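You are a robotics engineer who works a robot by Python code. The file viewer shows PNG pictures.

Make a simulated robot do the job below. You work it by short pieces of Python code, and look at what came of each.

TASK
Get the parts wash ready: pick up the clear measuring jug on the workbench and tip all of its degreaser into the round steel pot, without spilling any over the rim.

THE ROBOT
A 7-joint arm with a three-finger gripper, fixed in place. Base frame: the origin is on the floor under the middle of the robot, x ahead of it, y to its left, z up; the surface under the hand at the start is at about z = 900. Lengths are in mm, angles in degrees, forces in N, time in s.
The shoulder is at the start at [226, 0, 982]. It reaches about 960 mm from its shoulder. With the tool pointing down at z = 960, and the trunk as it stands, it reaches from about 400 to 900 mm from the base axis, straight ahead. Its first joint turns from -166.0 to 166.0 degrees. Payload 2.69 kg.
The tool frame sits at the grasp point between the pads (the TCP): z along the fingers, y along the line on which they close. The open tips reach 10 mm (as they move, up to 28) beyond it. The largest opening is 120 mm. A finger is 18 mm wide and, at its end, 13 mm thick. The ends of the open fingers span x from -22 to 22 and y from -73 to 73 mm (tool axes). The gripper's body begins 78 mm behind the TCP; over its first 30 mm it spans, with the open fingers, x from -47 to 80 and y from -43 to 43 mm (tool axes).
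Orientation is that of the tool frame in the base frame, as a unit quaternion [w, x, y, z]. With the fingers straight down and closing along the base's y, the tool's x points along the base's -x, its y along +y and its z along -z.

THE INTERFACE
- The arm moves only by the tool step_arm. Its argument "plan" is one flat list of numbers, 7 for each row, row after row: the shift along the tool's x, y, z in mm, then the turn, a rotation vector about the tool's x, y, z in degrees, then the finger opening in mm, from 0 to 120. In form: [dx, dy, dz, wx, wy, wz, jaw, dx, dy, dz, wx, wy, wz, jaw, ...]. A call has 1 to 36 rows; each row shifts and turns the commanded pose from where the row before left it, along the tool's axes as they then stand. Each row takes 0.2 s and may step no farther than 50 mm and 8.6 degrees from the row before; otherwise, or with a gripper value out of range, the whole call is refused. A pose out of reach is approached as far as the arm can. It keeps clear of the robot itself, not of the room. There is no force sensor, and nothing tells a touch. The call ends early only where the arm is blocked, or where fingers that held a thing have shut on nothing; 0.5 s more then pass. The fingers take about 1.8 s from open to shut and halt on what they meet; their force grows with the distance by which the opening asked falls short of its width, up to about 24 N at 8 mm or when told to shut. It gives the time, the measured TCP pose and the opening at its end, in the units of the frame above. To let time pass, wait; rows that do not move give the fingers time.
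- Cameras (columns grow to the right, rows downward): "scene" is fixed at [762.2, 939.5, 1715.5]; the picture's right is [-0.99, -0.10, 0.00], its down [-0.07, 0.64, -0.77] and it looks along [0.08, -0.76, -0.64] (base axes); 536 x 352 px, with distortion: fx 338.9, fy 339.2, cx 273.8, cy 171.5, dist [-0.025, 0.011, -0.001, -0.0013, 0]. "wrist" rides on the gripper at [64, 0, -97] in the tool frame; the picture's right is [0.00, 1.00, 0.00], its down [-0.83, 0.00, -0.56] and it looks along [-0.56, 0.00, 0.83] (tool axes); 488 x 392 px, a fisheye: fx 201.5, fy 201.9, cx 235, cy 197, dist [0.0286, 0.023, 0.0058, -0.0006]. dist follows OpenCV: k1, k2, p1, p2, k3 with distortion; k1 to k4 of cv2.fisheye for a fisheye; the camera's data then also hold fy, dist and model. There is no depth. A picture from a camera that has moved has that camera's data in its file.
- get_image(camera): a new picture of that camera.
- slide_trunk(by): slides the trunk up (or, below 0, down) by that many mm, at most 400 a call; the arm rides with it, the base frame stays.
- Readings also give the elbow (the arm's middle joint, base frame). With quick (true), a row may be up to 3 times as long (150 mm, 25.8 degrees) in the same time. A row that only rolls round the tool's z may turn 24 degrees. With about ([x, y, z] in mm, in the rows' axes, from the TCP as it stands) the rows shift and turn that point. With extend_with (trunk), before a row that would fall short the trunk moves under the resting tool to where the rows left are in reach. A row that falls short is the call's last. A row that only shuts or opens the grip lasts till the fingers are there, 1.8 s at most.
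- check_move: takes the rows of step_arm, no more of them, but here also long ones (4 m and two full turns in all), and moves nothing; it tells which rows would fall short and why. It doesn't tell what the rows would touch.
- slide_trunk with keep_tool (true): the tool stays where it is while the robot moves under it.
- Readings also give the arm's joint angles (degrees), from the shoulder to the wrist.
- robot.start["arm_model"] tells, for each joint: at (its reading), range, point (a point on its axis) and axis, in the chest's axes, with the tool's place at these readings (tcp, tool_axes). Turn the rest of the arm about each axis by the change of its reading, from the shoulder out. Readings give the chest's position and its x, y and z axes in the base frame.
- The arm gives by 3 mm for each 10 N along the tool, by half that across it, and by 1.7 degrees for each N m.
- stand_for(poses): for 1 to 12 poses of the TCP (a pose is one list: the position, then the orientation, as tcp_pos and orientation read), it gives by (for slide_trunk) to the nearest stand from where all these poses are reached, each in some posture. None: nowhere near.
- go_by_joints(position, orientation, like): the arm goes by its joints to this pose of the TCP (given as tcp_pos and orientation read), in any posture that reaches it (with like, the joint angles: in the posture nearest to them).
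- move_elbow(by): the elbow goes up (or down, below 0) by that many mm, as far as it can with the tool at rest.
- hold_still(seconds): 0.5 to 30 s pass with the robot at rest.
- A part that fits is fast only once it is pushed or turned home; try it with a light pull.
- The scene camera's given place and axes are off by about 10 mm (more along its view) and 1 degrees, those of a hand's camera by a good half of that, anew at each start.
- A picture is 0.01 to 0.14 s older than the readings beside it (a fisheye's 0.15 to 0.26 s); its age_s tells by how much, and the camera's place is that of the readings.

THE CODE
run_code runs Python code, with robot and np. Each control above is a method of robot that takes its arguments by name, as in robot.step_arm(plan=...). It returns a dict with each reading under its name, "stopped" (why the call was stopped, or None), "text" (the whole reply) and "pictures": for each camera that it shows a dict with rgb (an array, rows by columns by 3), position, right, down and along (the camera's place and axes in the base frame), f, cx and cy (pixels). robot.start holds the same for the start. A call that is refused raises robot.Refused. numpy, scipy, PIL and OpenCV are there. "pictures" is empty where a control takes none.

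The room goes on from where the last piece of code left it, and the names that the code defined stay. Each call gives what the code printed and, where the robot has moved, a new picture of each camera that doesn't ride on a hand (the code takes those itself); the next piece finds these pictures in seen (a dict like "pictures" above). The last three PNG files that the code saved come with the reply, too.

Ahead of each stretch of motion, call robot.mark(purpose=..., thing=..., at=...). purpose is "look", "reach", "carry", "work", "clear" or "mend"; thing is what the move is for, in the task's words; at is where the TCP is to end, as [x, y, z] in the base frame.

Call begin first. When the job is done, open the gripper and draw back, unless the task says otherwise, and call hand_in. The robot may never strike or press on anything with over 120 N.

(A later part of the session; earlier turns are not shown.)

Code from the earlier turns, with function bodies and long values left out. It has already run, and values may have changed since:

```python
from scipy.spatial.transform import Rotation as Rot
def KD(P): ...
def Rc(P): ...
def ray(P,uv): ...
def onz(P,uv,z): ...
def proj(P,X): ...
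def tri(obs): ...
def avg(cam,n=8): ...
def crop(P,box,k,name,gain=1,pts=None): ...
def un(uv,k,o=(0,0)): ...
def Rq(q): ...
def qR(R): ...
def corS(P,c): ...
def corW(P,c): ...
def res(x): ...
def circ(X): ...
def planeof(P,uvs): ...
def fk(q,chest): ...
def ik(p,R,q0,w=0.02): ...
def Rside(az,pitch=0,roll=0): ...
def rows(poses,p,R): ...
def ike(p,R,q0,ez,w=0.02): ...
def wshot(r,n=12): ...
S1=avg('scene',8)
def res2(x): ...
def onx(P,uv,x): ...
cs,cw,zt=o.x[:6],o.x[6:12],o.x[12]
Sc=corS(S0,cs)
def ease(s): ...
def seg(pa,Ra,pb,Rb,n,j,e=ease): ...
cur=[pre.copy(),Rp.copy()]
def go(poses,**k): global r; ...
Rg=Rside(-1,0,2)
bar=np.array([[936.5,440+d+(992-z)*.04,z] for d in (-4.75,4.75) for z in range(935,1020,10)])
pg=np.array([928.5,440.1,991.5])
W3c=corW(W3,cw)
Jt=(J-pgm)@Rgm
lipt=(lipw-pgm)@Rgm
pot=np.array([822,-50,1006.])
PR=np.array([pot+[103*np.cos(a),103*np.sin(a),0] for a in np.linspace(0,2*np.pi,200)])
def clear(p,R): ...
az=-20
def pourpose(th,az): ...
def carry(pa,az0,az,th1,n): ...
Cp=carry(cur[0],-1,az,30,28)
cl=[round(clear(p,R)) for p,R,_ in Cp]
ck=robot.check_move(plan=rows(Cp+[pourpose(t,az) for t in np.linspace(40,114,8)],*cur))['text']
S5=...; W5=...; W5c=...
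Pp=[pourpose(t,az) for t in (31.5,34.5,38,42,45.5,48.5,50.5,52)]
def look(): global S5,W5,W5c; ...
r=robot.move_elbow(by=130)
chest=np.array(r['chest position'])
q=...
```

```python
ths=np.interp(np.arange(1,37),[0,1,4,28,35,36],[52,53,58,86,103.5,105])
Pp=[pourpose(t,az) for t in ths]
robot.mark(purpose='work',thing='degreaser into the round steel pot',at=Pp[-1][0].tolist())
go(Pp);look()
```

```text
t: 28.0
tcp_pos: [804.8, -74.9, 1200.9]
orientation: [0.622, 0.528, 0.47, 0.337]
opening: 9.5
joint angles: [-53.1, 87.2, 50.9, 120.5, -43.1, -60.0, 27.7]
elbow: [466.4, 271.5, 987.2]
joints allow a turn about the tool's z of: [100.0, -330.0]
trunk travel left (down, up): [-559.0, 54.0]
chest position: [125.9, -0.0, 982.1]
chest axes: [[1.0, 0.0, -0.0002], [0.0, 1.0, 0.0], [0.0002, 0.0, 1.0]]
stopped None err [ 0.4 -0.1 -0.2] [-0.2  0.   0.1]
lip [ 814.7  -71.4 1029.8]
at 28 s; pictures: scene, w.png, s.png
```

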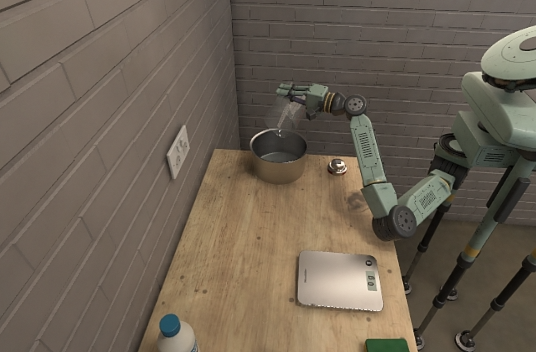

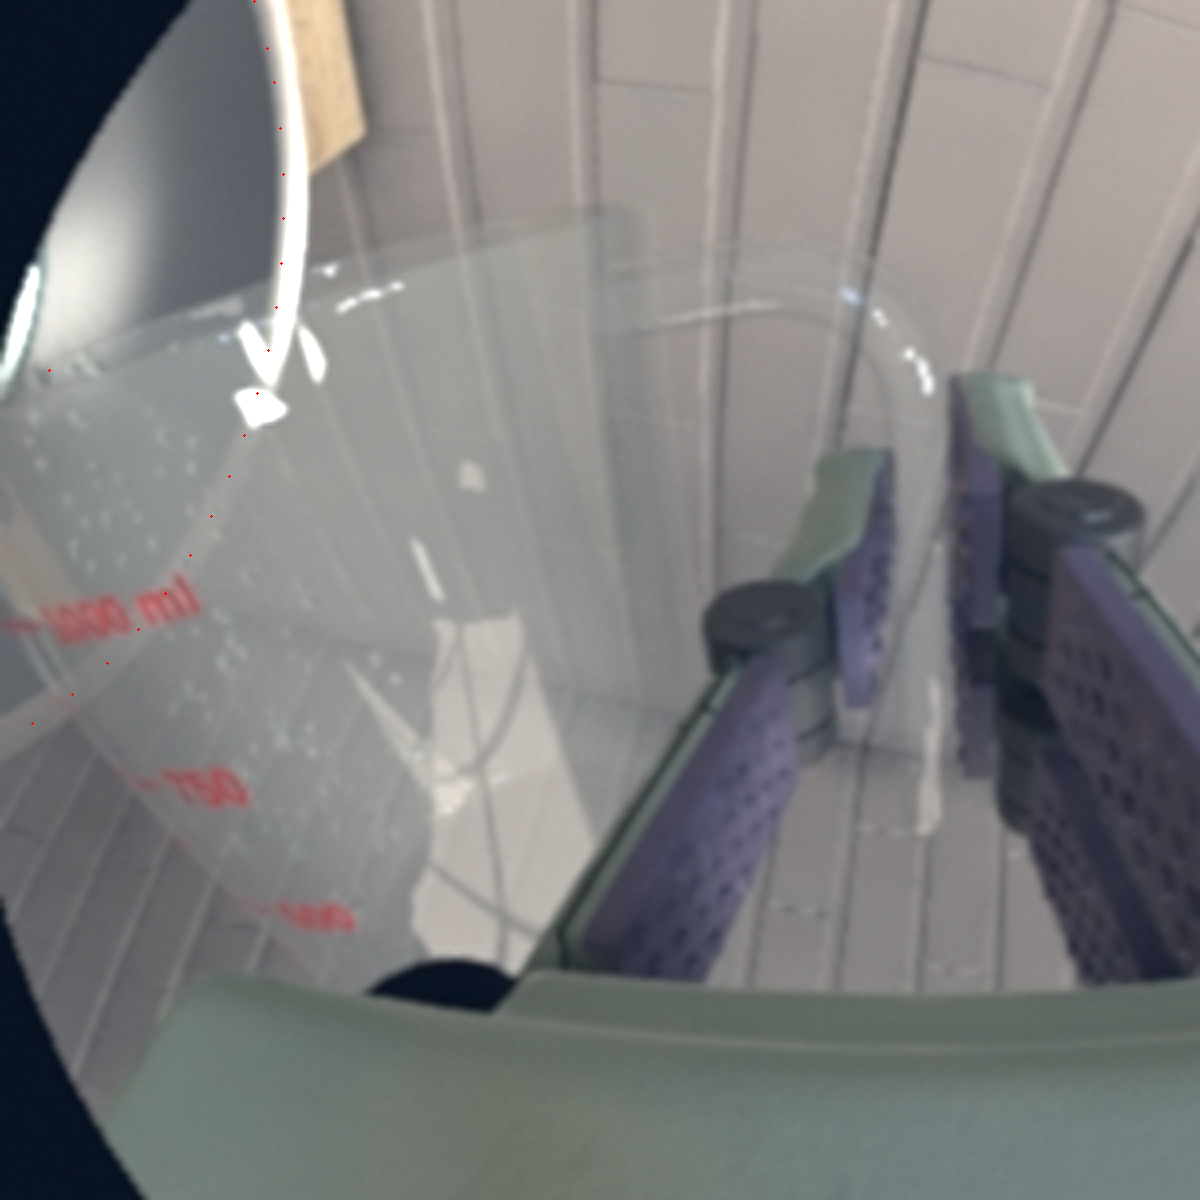

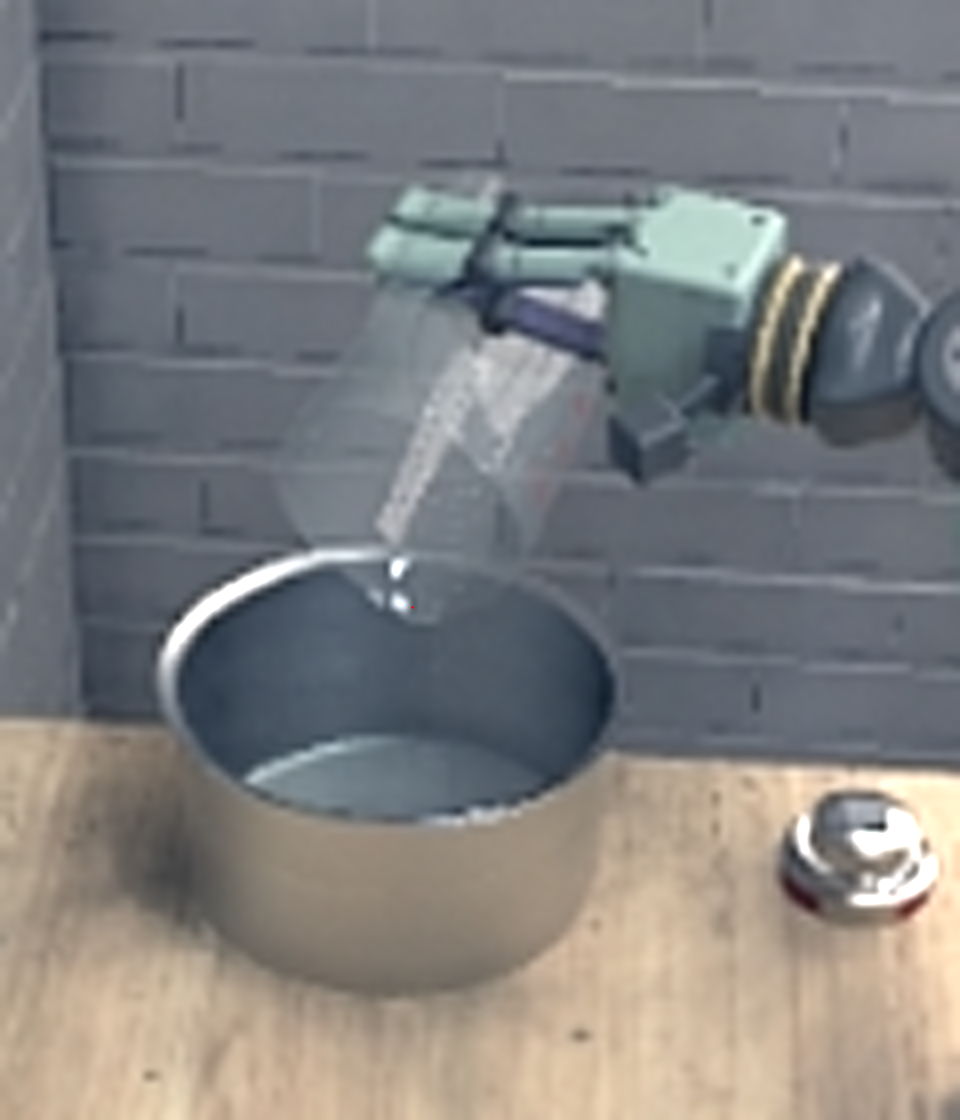

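```python
r=robot.hold_still(seconds=3);look()
chest=np.array(r['chest position'])
def back(n=30):
    pa=cur[0];pe=pg+[0,0,14];out=[]
    c1=np.array([pa[0]+15,pa[1]+120,pa[2]+25]);c2=np.array([pe[0]-3,pe[1]-10,1150])
    for i in range(1,n+1):
        u=i/n;s=ease(u);p=(1-s)**3*pa+3*s*(1-s)**2*c1+3*s*s*(1-s)*c2+s**3*pe
        p=p+np.array([-.34,-.94,0])*85*np.sin(np.pi*np.clip(u/.5,0,1))**2
        th=105*(1-ease(np.clip(u/.65,0,1)))
        out.append((p,Rside(az+(-1-az)*s,0,2-th),0))
    return out
Bp=back();q=np.array(r['joint angles'])
for i,(p,R,_) in enumerate(Bp):
    q,e=ik(p,R,q);L=R@lipt+p
    print(i,p,q,fk(q,chest)[2][3],round(clear(p,R)),round(np.hypot(*(L-pot)[:2])),round(np.degrees(np.arccos(R[2,0]))))
rw=np.array(rows(Bp,*cur)).reshape(-1,7);print(np.linalg.norm(rw[:,:3],axis=1).max(),np.linalg.norm(rw[:,3:6],axis=1).max())
print(robot.check_move(plan=rows(Bp,*cur))['text'])
```

```text
lip [ 814.5  -71.7 1029.9]
0 [ 803.3  -77.1 1201.3] [-53.1  87.7  51.1 120.6 -43.  -60.1  28.1] [464.5 271.8 989.5] 56 22 102
1 [ 800.3  -83.3 1202. ] [-52.9  88.7  51.6 121.  -42.4 -60.6  28.7] [465.4 270.8 995.6] 54 22 100
2 [ 795.9  -91.7 1202.9] [-52.8  90.2  52.3 121.7 -41.6 -61.3  29.9] [ 466.   269.6 1005.1] 52 21 96
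3 [ 791.3  -99.6 1204. ] [-52.9  92.2  53.2 122.3 -41.  -61.8  31.8] [ 465.2  269.  1017.1] 50 17 92
4 [ 787.5 -104.  1205. ] [-53.5  94.3  54.2 122.9 -40.7 -61.9  34.8] [ 461.4  270.4 1030. ] 49 9 86
5 [ 785.7 -101.8 1205.6] [-55.1  96.4  55.1 123.2 -40.9 -61.1  38.9] [ 453.1  274.9 1042.4] 44 18 79
6 [ 786.8  -90.7 1205.7] [-57.8  98.2  56.1 123.2 -41.6 -59.   44.5] [ 439.3  283.4 1052.7] 35 47 72
7 [ 791.1  -69.7 1205.1] [-61.6  99.5  57.1 122.8 -42.8 -55.5  51.4] [ 419.4  295.4 1060.5] 44 86 64
8 [ 798.8  -38.7 1203.4] [-66.3 100.6  58.6 121.8 -44.3 -50.4  59.6] [ 394.1  309.  1066.4] 61 135 57
9 [ 809.4    0.9 1200.7] [-71.6 101.7  60.6 119.7 -46.3 -43.8  68.7] [ 365.2  321.4 1072.3] 39 190 48
10 [ 822.1   46.5 1196.7] [-76.8 103.5  63.7 116.6 -48.7 -35.8  78.3] [ 335.9  330.  1081.3] 35 249 40
11 [ 835.7   94.9 1191.3] [-81.3 106.4  68.  112.4 -51.2 -26.9  87.2] [ 309.9  332.8 1096.3] 76 308 33
12 [ 849.   142.6 1184.5] [-84.6 110.4  73.6 107.5 -52.8 -17.5  94.1] [ 290.9  329.2 1117.1] 111 363 25
13 [ 861.1  186.4 1176.4] [-86.2 114.2  79.7 102.5 -52.4  -9.   98.4] [ 282.3  322.6 1135.7] 158 410 18
14 [ 871.   223.9 1166.8] [-86.2 116.1  84.7  98.  -50.1  -3.1 101.4] [ 282.3  318.8 1143.4] 202 449 12
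15 [ 879.5  257.1 1156. ] [-85.5 116.4  88.6  93.8 -47.3   1.1 104. ] [ 286.6  318.3 1142.8] 243 482 7
16 [ 887.8  288.7 1144.1] [-84.3 115.8  91.9  89.4 -44.8   4.5 106.2] [ 293.4  319.4 1138. ] 281 512 3
17 [ 895.5  318.1 1131.2] [-82.9 114.8  94.8  85.  -42.7   7.5 107.9] [ 301.6  321.1 1130.5] 315 540 0
18 [ 902.5  344.6 1117.6] [-81.3 113.5  97.3  80.7 -41.2  10.  108.9] [ 310.5  322.9 1121.5] 344 566 2
19 [ 908.8  367.9 1103.5] [-79.9 112.   99.4  76.8 -40.4  12.1 109.2] [ 319.4  324.5 1111.7] 367 590 2
20 [ 914.1  387.6 1089.2] [-78.5 110.4 101.   73.3 -39.7  13.7 109.5] [ 327.6  326.  1101.3] 386 610 2
21 [ 918.5  403.7 1075. ] [-77.4 108.7 102.1  70.4 -39.2  14.9 110. ] [ 334.8  327.4 1090.7] 401 627 2
22 [ 921.9  416.2 1061.3] [-76.5 107.  102.7  68.1 -38.7  15.6 110.8] [ 340.5  328.8 1080.1] 413 640 2
23 [ 924.4  425.5 1048.3] [-75.9 105.4 102.9  66.5 -38.3  15.9 111.7] [ 344.6  330.2 1069.9] 421 649 2
24 [ 926.2  432.  1036.5] [-75.5 103.8 102.8  65.5 -38.   15.8 112.8] [ 347.3  331.6 1060.5] 427 656 2
25 [ 927.4  436.1 1026.1] [-75.3 102.4 102.4  65.  -37.7  15.5 113.9] [ 348.8  333.  1052. ] 430 660 2
26 [ 928.   438.4 1017.5] [-75.3 101.2 101.9  64.8 -37.5  15.1 114.9] [ 349.3  334.2 1044.8] 432 662 2
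27 [ 928.3  439.5 1011. ] [-75.3 100.2 101.5  64.9 -37.3  14.6 115.8] [ 349.4  335.2 1039.2] 432 663 2
28 [ 928.5  440.  1006.9] [-75.4  99.6 101.1  65.  -37.2  14.3 116.4] [ 349.2  335.8 1035.5] 432 664 2
29 [ 928.5  440.1 1005.5] [-75.4  99.4 101.   65.  -37.1  14.2 116.6] [ 349.1  336.1 1034.3] 432 664 2
50.563788882908746 8.106240193157412
would fall short: row 18, 19, 20, 21, 22, 23, 24, 25, 26, 27, 28, 29, 30 (row 18: joint 7 at its end (1 is at the shoulder); short by 32.0 mm and 3.0 degrees; another posture of the arm reaches the last pose; with extend_with the robot looks for a place from which the rows are in reach)
at 31 s; pictures: scene, w.png, s.png
```

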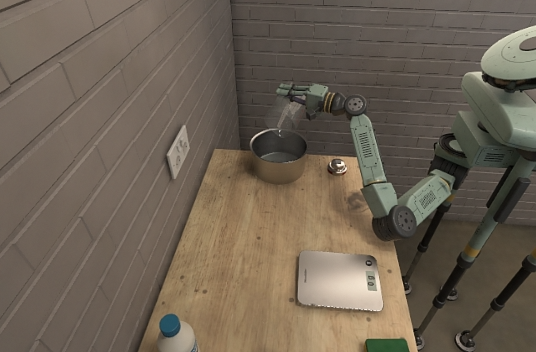

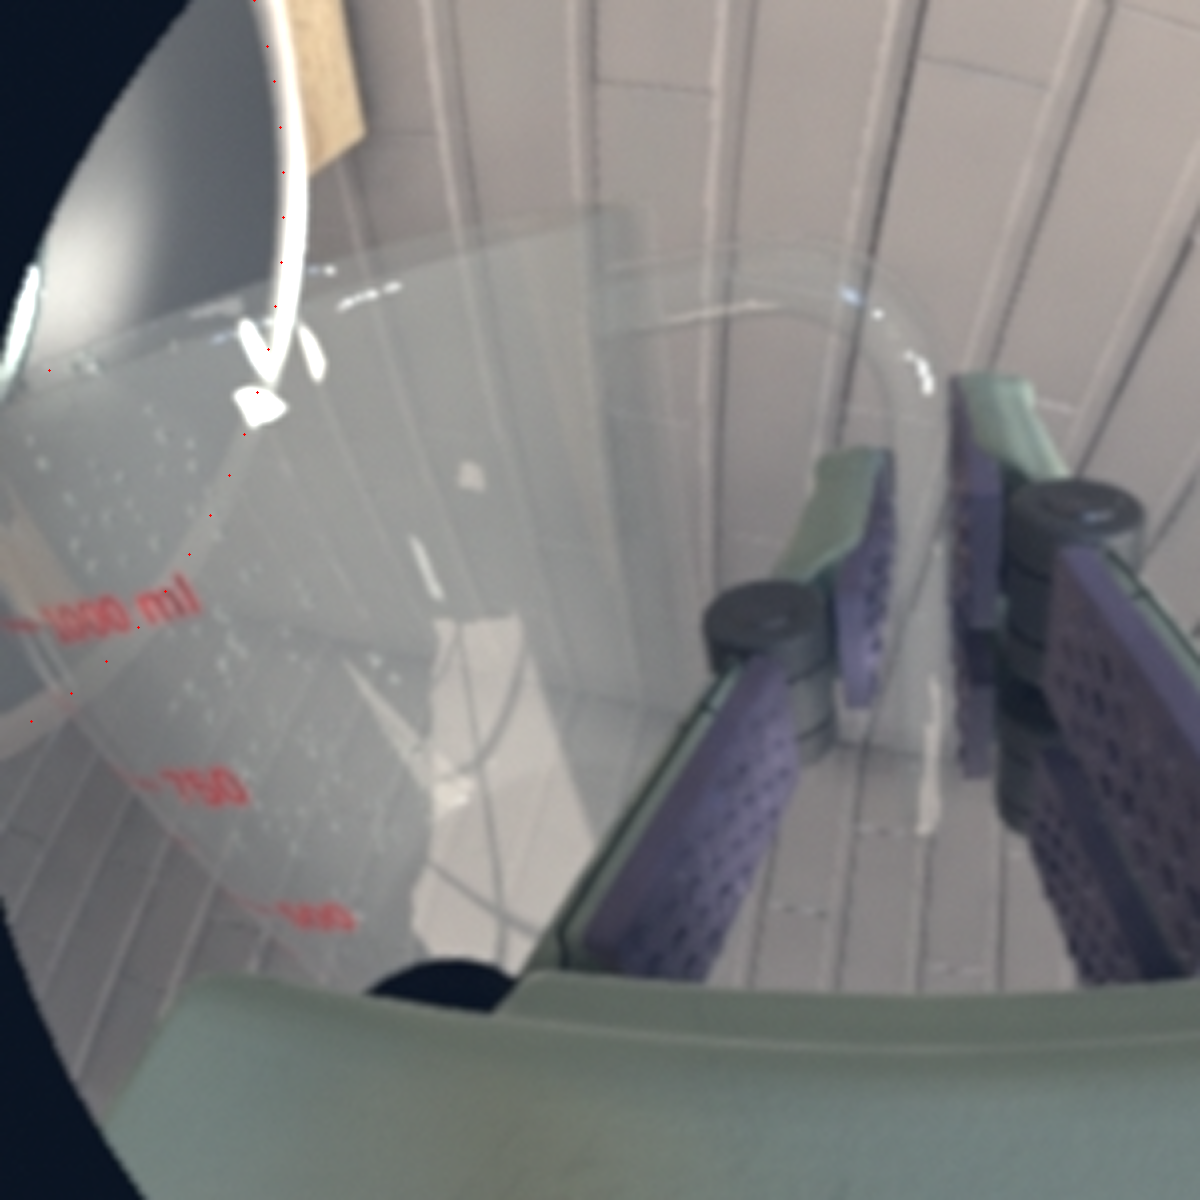

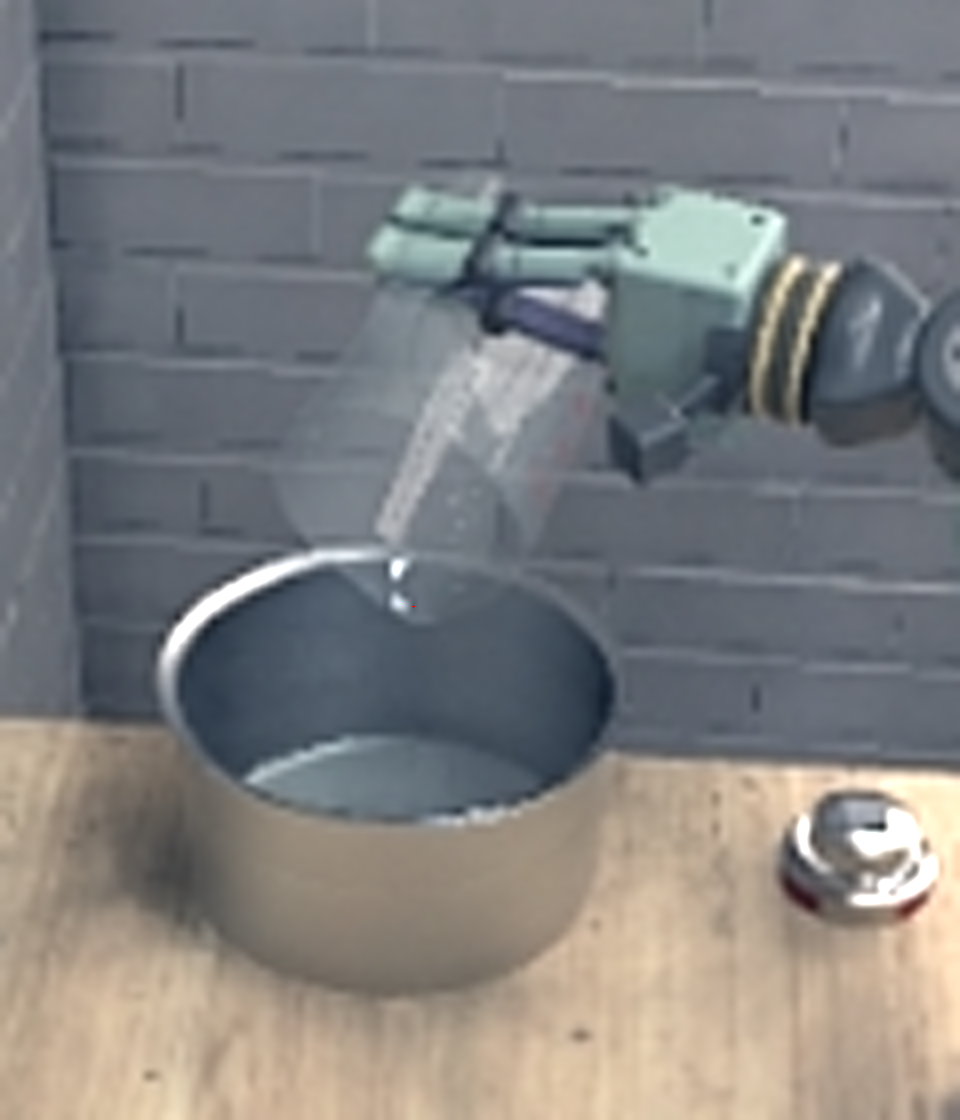

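```python
def back(n,z1,y2,z2,ut,ua,bump=75):
    pa=cur[0];pe=pg+[0,0,10];out=[]
    c1=np.array([pa[0]+25,pa[1]+150,pa[2]+z1]);c2=np.array([pe[0]-3,pe[1]-y2,z2])
    for i in range(1,n+1):
        u=i/n;s=ease(u);p=(1-s)**3*pa+3*s*(1-s)**2*c1+3*s*s*(1-s)*c2+s**3*pe
        p=p+np.array([-.34,-.94,0])*bump*np.sin(np.pi*np.clip(u/.55,0,1))**2
        th=105*(1-ease(np.clip(u/ut,0,1)))
        out.append((p,Rside(az+(-1-az)*ease(np.clip(u/ua,0,1)),0,2-th),0))
    return out
for z1,y2,z2 in ((25,10,1150),(20,30,1080),(20,50,1040)):
  for ut in (.65,.8):
    for ua in (.6,1):
        Bp=back(32,z1,y2,z2,ut,ua);rw=rows(Bp,*cur)
        t=robot.check_move(plan=rw)['text']
        ex=[robot.check_move(plan=rw+[0,0,0,0,0,a,0])['text'][:5] for a in (40,80,120,160,200)] if t.startswith('every') else ''
        print(z1,y2,z2,ut,ua,round(min(clear(p,R) for p,R,_ in Bp)),round(min((Jt@R.T+p)[:,2].min() for p,R,_ in Bp[:-6])),t[:45],ex)
```

```text
25 10 1150 0.65 0.6 23 945 every row is in reach ['every', 'every', 'every', 'would', 'would']
25 10 1150 0.65 1 23 945 would fall short: row 18, 19, 20, 21, 22, 23, 
25 10 1150 0.8 0.6 16 945 every row is in reach ['every', 'every', 'every', 'would', 'would']
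25 10 1150 0.8 1 16 945 would fall short: row 20, 21, 22, 23, 24, 25  
20 30 1080 0.65 0.6 13 929 every row is in reach ['every', 'every', 'every', 'would', 'would']
20 30 1080 0.65 1 13 929 every row is in reach ['every', 'every', 'every', 'would', 'would']
20 30 1080 0.8 0.6 -1 929 every row is in reach ['every', 'every', 'every', 'would', 'would']
20 30 1080 0.8 1 -1 929 every row is in reach ['every', 'every', 'every', 'would', 'would']
20 50 1040 0.65 0.6 9 920 every row is in reach ['every', 'every', 'every', 'would', 'would']
20 50 1040 0.65 1 10 920 every row is in reach ['every', 'every', 'every', 'would', 'would']
20 50 1040 0.8 0.6 -3 920 every row is in reach ['every', 'every', 'every', 'would', 'would']
20 50 1040 0.8 1 -2 920 every row is in reach ['every', 'every', 'every', 'would', 'would']
at 31 s; pictures: scene
```

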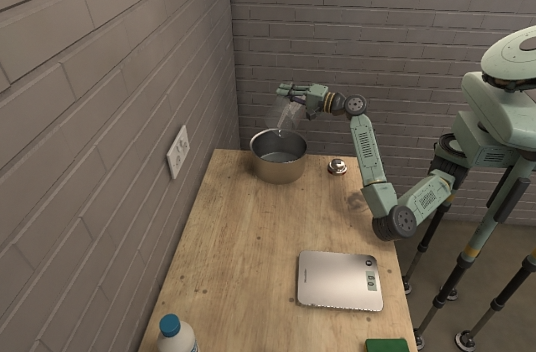

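```python
def back(n,z1,y2,z2,ut,ua,bump=70):
    pa=cur[0];pe=pg+[0,0,25];out=[]
    c1=np.array([pa[0]+25,pa[1]+140,pa[2]+z1]);c2=np.array([pe[0]-3,pe[1]-y2,z2])
    for i in range(1,n+1):
        u=i/n;s=ease(u);p=(1-s)**3*pa+3*s*(1-s)**2*c1+3*s*s*(1-s)*c2+s**3*pe
        p=p+np.array([-.2,-.97,0])*bump*np.sin(np.pi*np.clip(u/.55,0,1))**2
        th=105*(1-ease(np.clip(u/ut,0,1)))
        out.append((p,Rside(az+(-1-az)*ease(np.clip(u/ua,0,1)),0,2-th),0))
    return out
Bp=back(32,42,15,1130,.64,.58);rw=rows(Bp,*cur);t=robot.check_move(plan=rw)['text']
mc=min(clear(p,R) for p,R,_ in Bp);A=np.array(rw).reshape(-1,7)
lim=[a for a in range(100,180,10) if robot.check_move(plan=rw+[0,0,0,0,0,a,0])['text'].startswith('every')]
print(t,mc,lim,np.linalg.norm(A[:,:3],axis=1).max(),np.linalg.norm(A[:,3:6],axis=1).max())
if t.startswith('every') and mc>24 and max(lim+[0])<=140:
    robot.mark(purpose='carry',thing='clear measuring jug',at=pg.tolist())
    go(Bp)
    W6=wshot(r,6);S6=avg('scene',8)
    crop(W6,(0,0,360,330),4,'w.png',gain=1.8,pts=proj(W3c,bar));crop(S6,(0,0,536,352),3,'s.png')
```

```text
every row is in reach 27.065320579585673 [100, 110, 120, 130] 44.700080037253514 7.825715850436966
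t: 38.0
tcp_pos: [927.9, 440.9, 1014.6]
orientation: [-0.006, 0.707, -0.017, 0.707]
opening: 9.5
joint angles: [-75.7, 99.3, 99.1, 65.1, -30.7, 13.4, 110.7]
elbow: [346.8, 336.3, 1034.7]
joints allow a turn about the tool's z of: [130.0, -310.0]
trunk travel left (down, up): [-559.0, 54.0]
chest position: [125.9, 0.1, 982.0]
chest axes: [[1.0, 0.0, -0.0001], [0.0, 1.0, -0.0001], [0.0001, 0.0001, 1.0]]
stopped None err [-0.6  0.8 -1.9] [-0.1  0.   0.1]
at 38 s; pictures: scene, w.png, s.png
```

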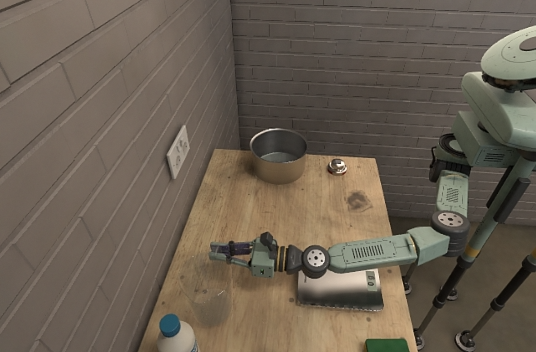

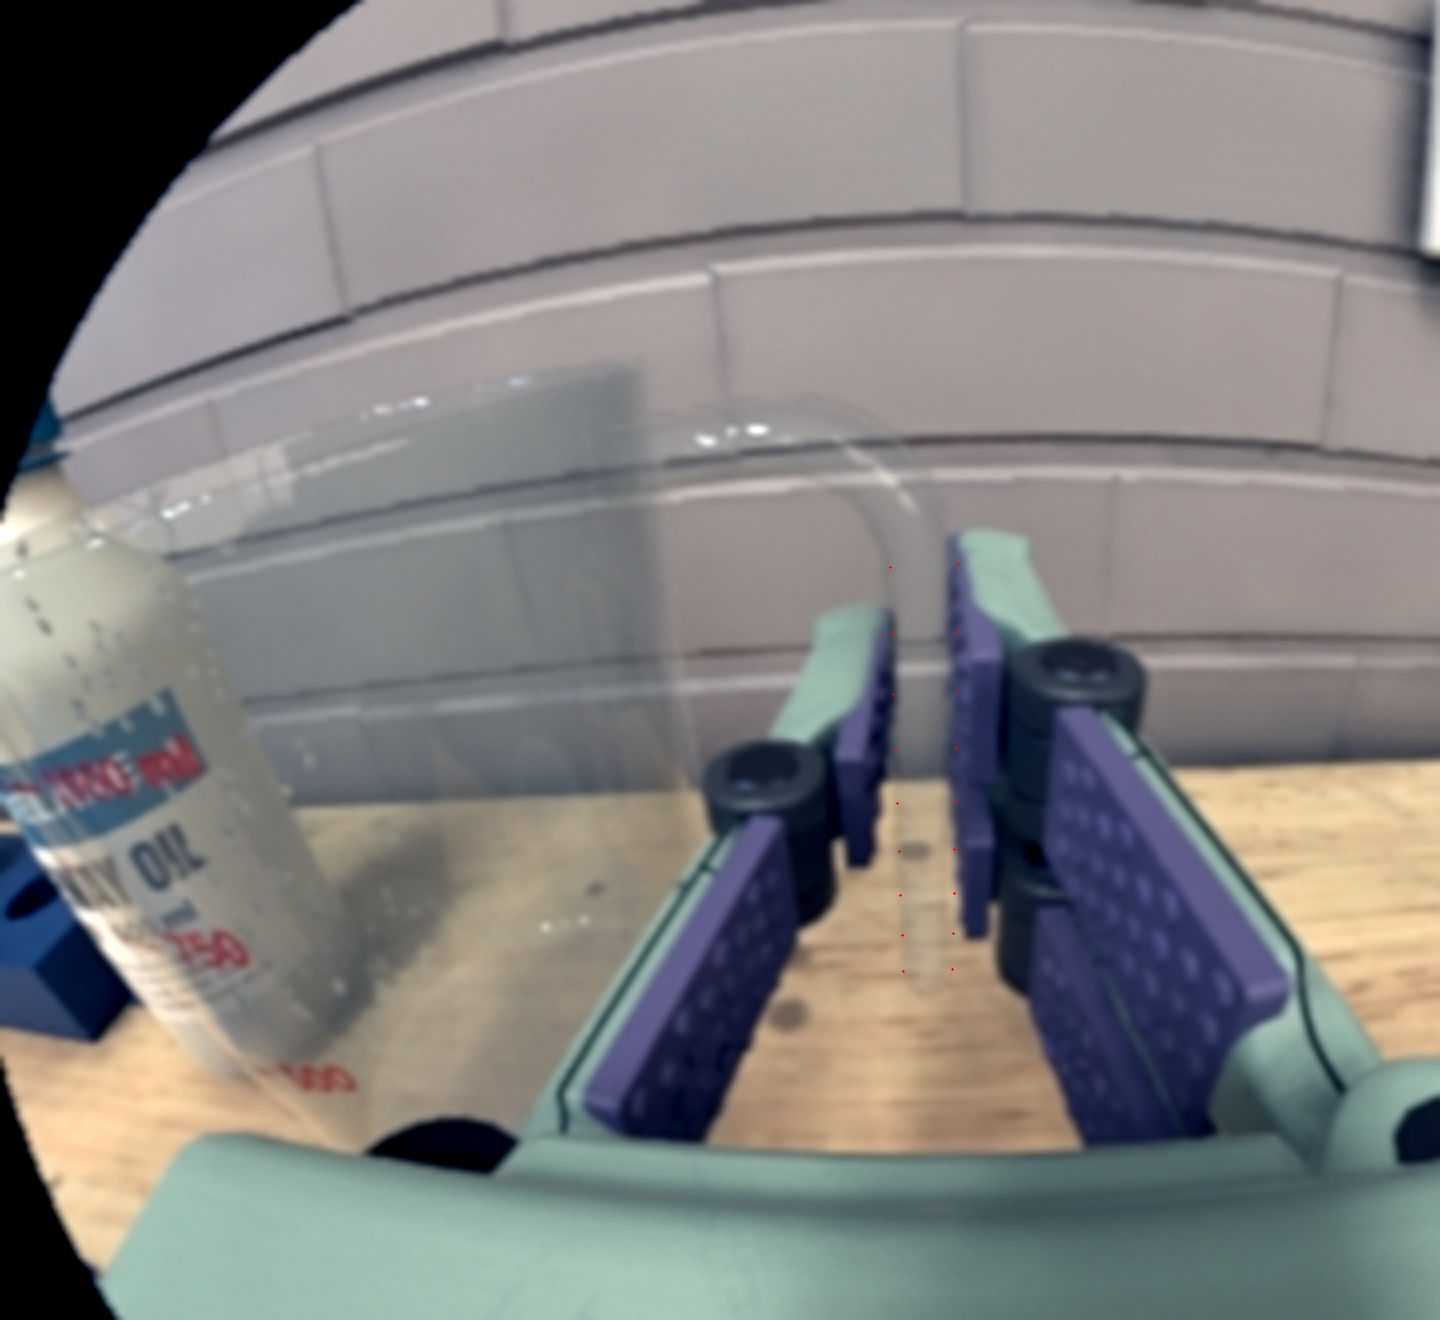

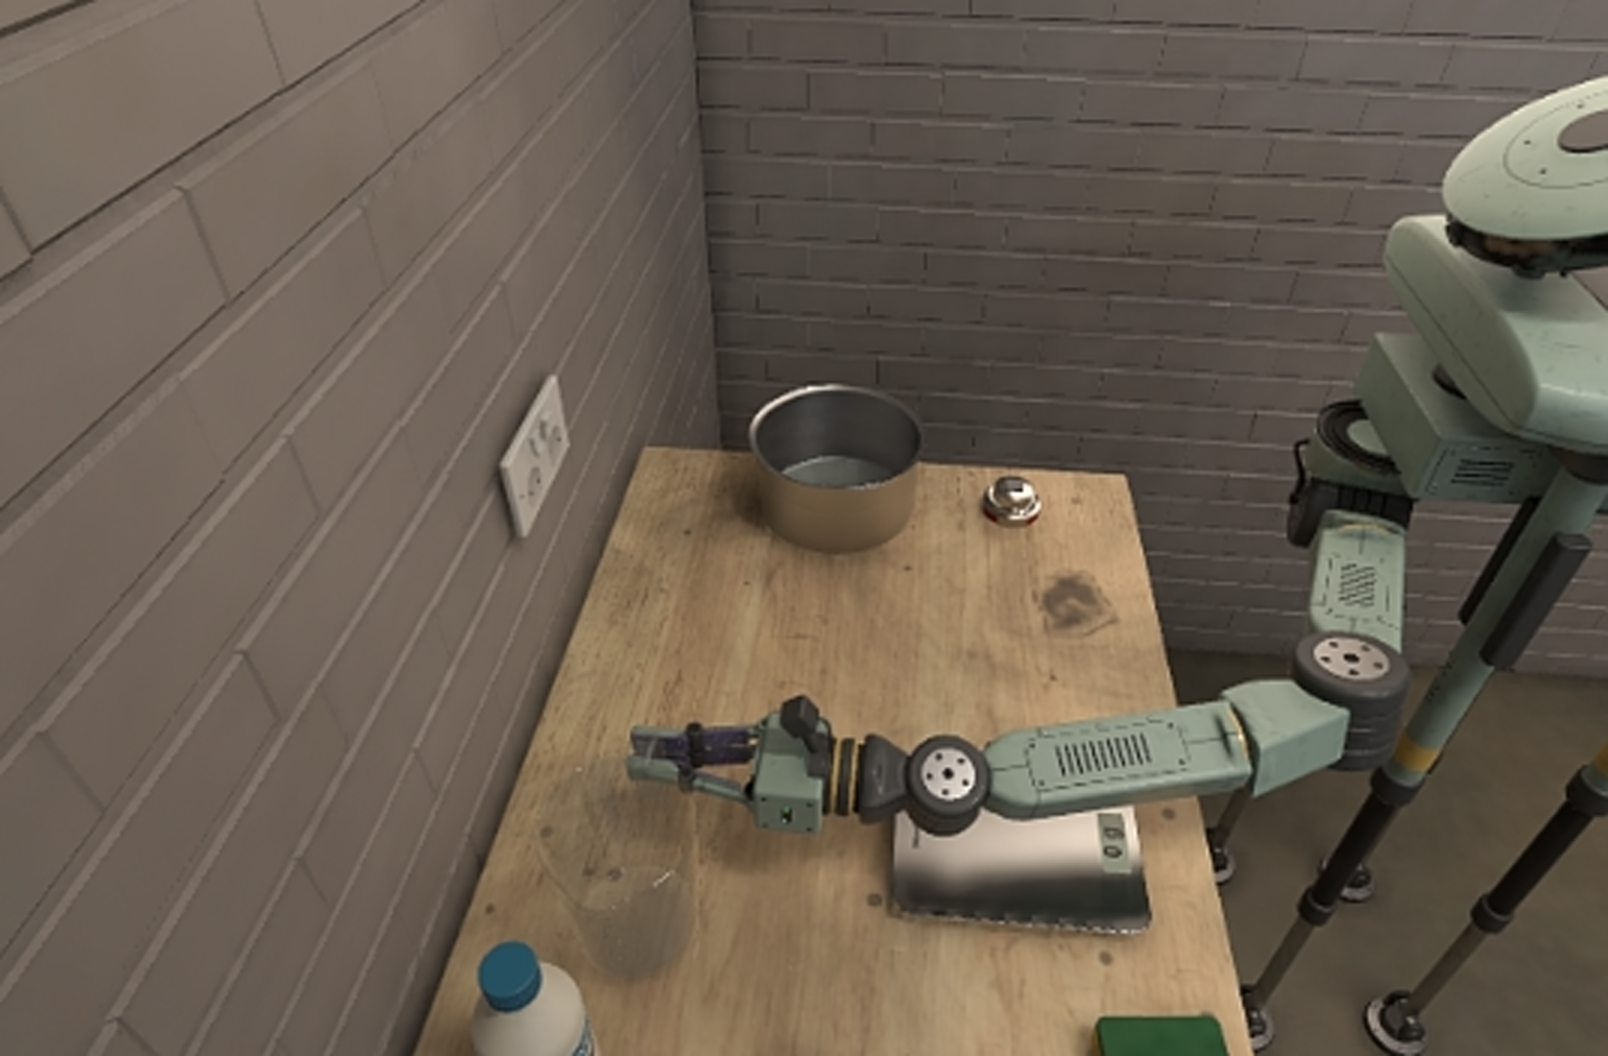

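```python
pd=pg+[0,0,1.5]
robot.mark(purpose='carry',thing='clear measuring jug',at=pd.tolist())
go(seg(*cur,pd,Rg,6,0))
if r['stopped'] is None and r['tcp_pos'][2]<994.3:
    pe=pd-125*Rg[:,2]+[0,0,30]
    robot.mark(purpose='clear',thing='clear measuring jug',at=pe.tolist())
    out=[(pd,Rg,28)]
    for i in range(1,10):
        s=ease(i/9);out.append((pd-125*s*Rg[:,2]+[0,0,30*np.clip((s-.35)/.65,0,1)**2],Rg,28 if i<6 else 70))
    go(out)
W7=wshot(r,6);S7=avg('scene',16)
crop(W7,(0,0,488,392),3,'w.png',gain=1.3);crop(S7,(130,100,420,352),5,'s.png')
d=np.clip(128+4*(S7['rgbf']*S1['rgbf'][:100,:200].mean()/S7['rgbf'][:100,:200].mean()-S1['rgbf']),0,255);crop({'rgb':d,'rgbf':d},(130,100,420,352),4,'d.png')
```

```text
t: 39.5
tcp_pos: [926.4, 439.6, 992.1]
orientation: [-0.006, 0.706, -0.017, 0.708]
opening: 9.5
joint angles: [-76.0, 96.1, 97.8, 65.4, -29.2, 13.0, 112.7]
elbow: [347.2, 337.8, 1015.0]
joints allow a turn about the tool's z of: [130.0, -310.0]
trunk travel left (down, up): [-559.0, 54.0]
chest position: [125.8, -0.0, 982.0]
chest axes: [[1.0, 0.0, 0.0], [0.0, 1.0, 0.0], [0.0, 0.0, 1.0]]
stopped None err [-2.1 -0.5 -0.9] [-0.1 -0.1  0.1]
t: 42.4
tcp_pos: [803.1, 442.4, 1021.8]
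orientation: [-0.006, 0.706, -0.016, 0.708]
opening: 69.3
joint angles: [-97.1, 99.6, 93.9, 89.1, -31.3, 10.1, 113.9]
elbow: [215.5, 357.9, 1037.8]
joints allow a turn about the tool's z of: [140.0, -110.0]
trunk travel left (down, up): [-559.0, 54.0]
chest position: [125.8, -0.0, 981.8]
chest axes: [[1.0, 0.0, 0.0], [0.0, 1.0, 0.0], [0.0, 0.0, 1.0]]
stopped None err [-0.4  0.1 -1.2] [-0.2 -0.1  0.2]
at 42 s; pictures: scene, w.png, s.png, d.png
```

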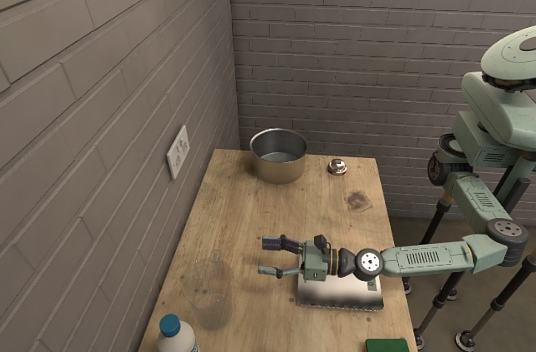

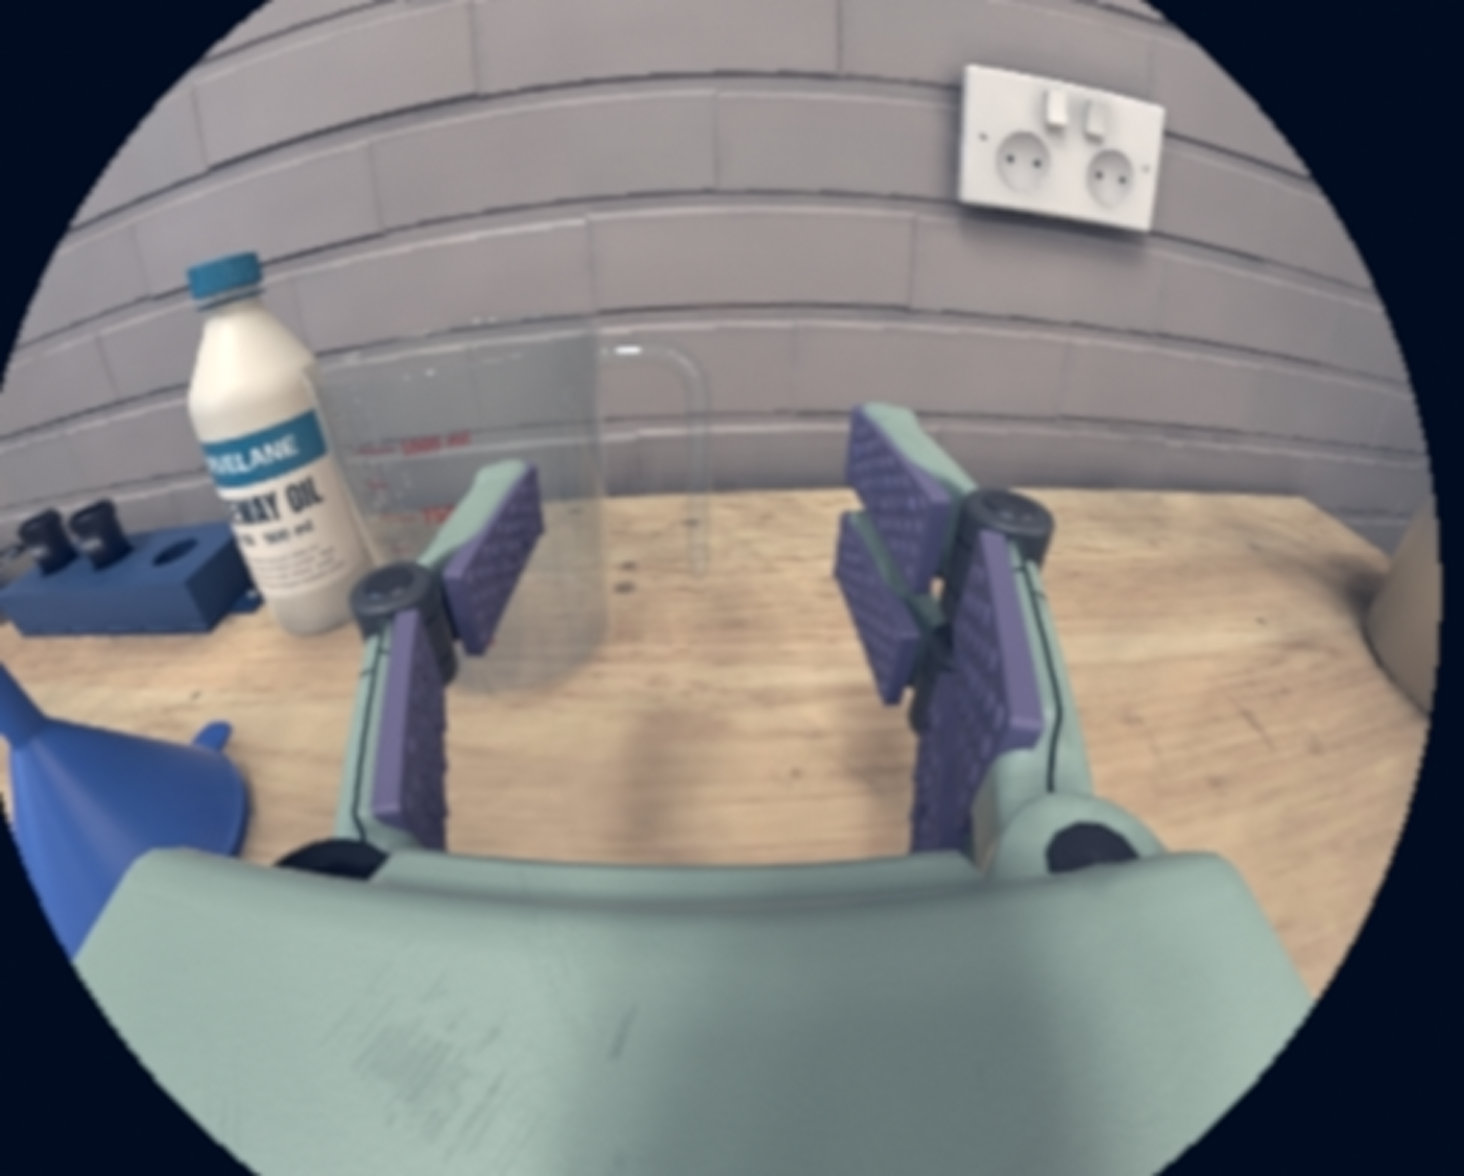

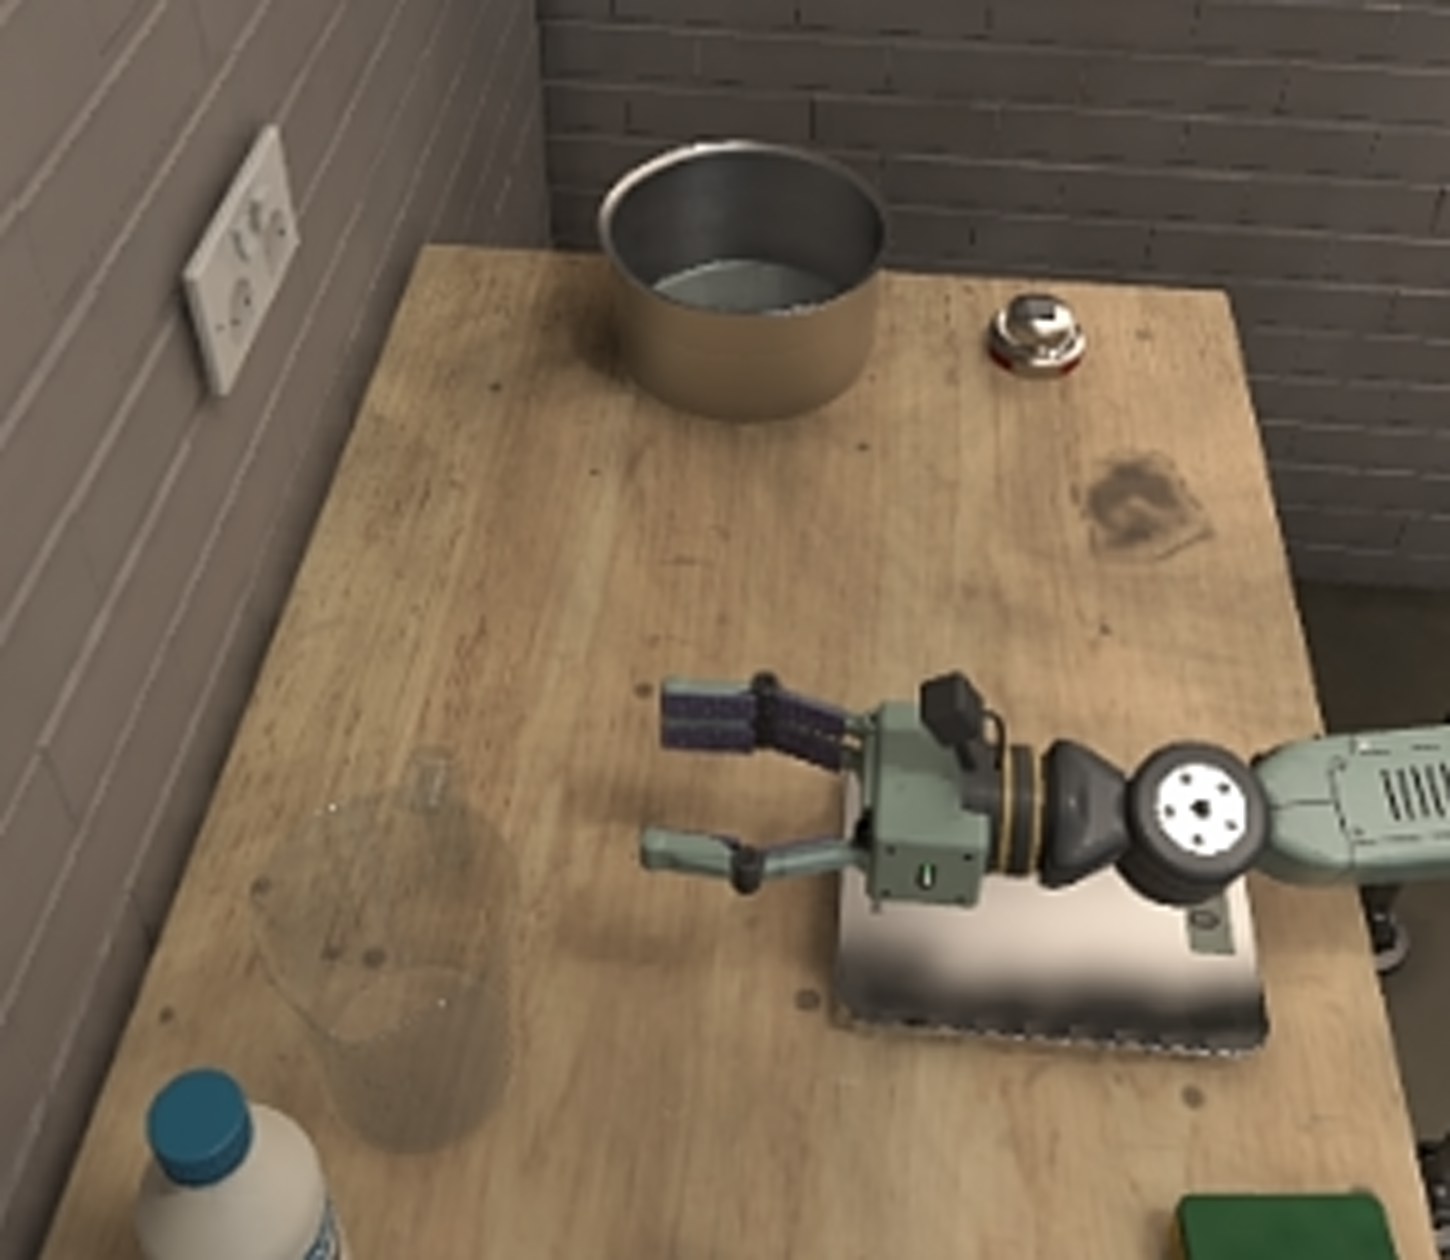

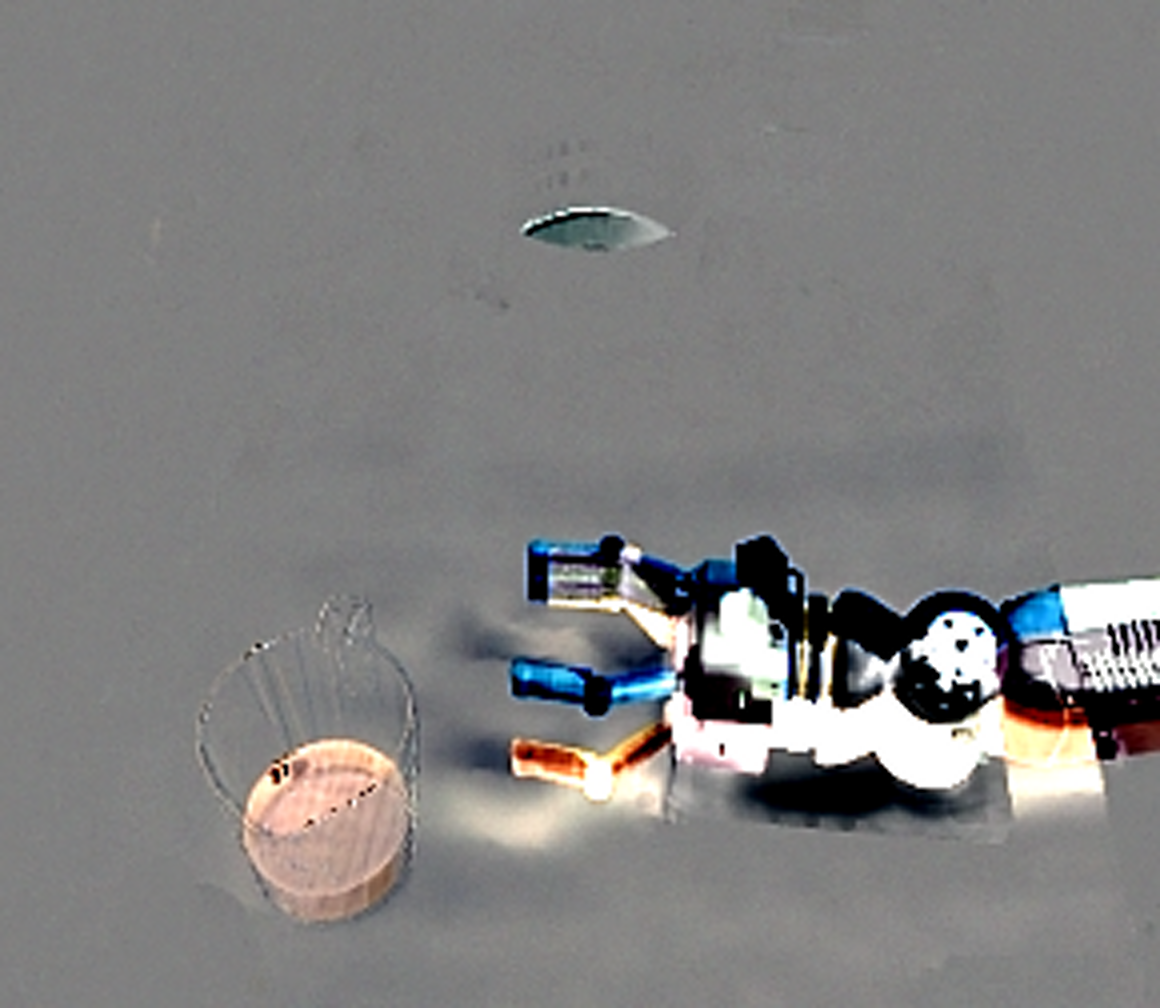

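Request:
hand_in()

```text
Handed in.
```

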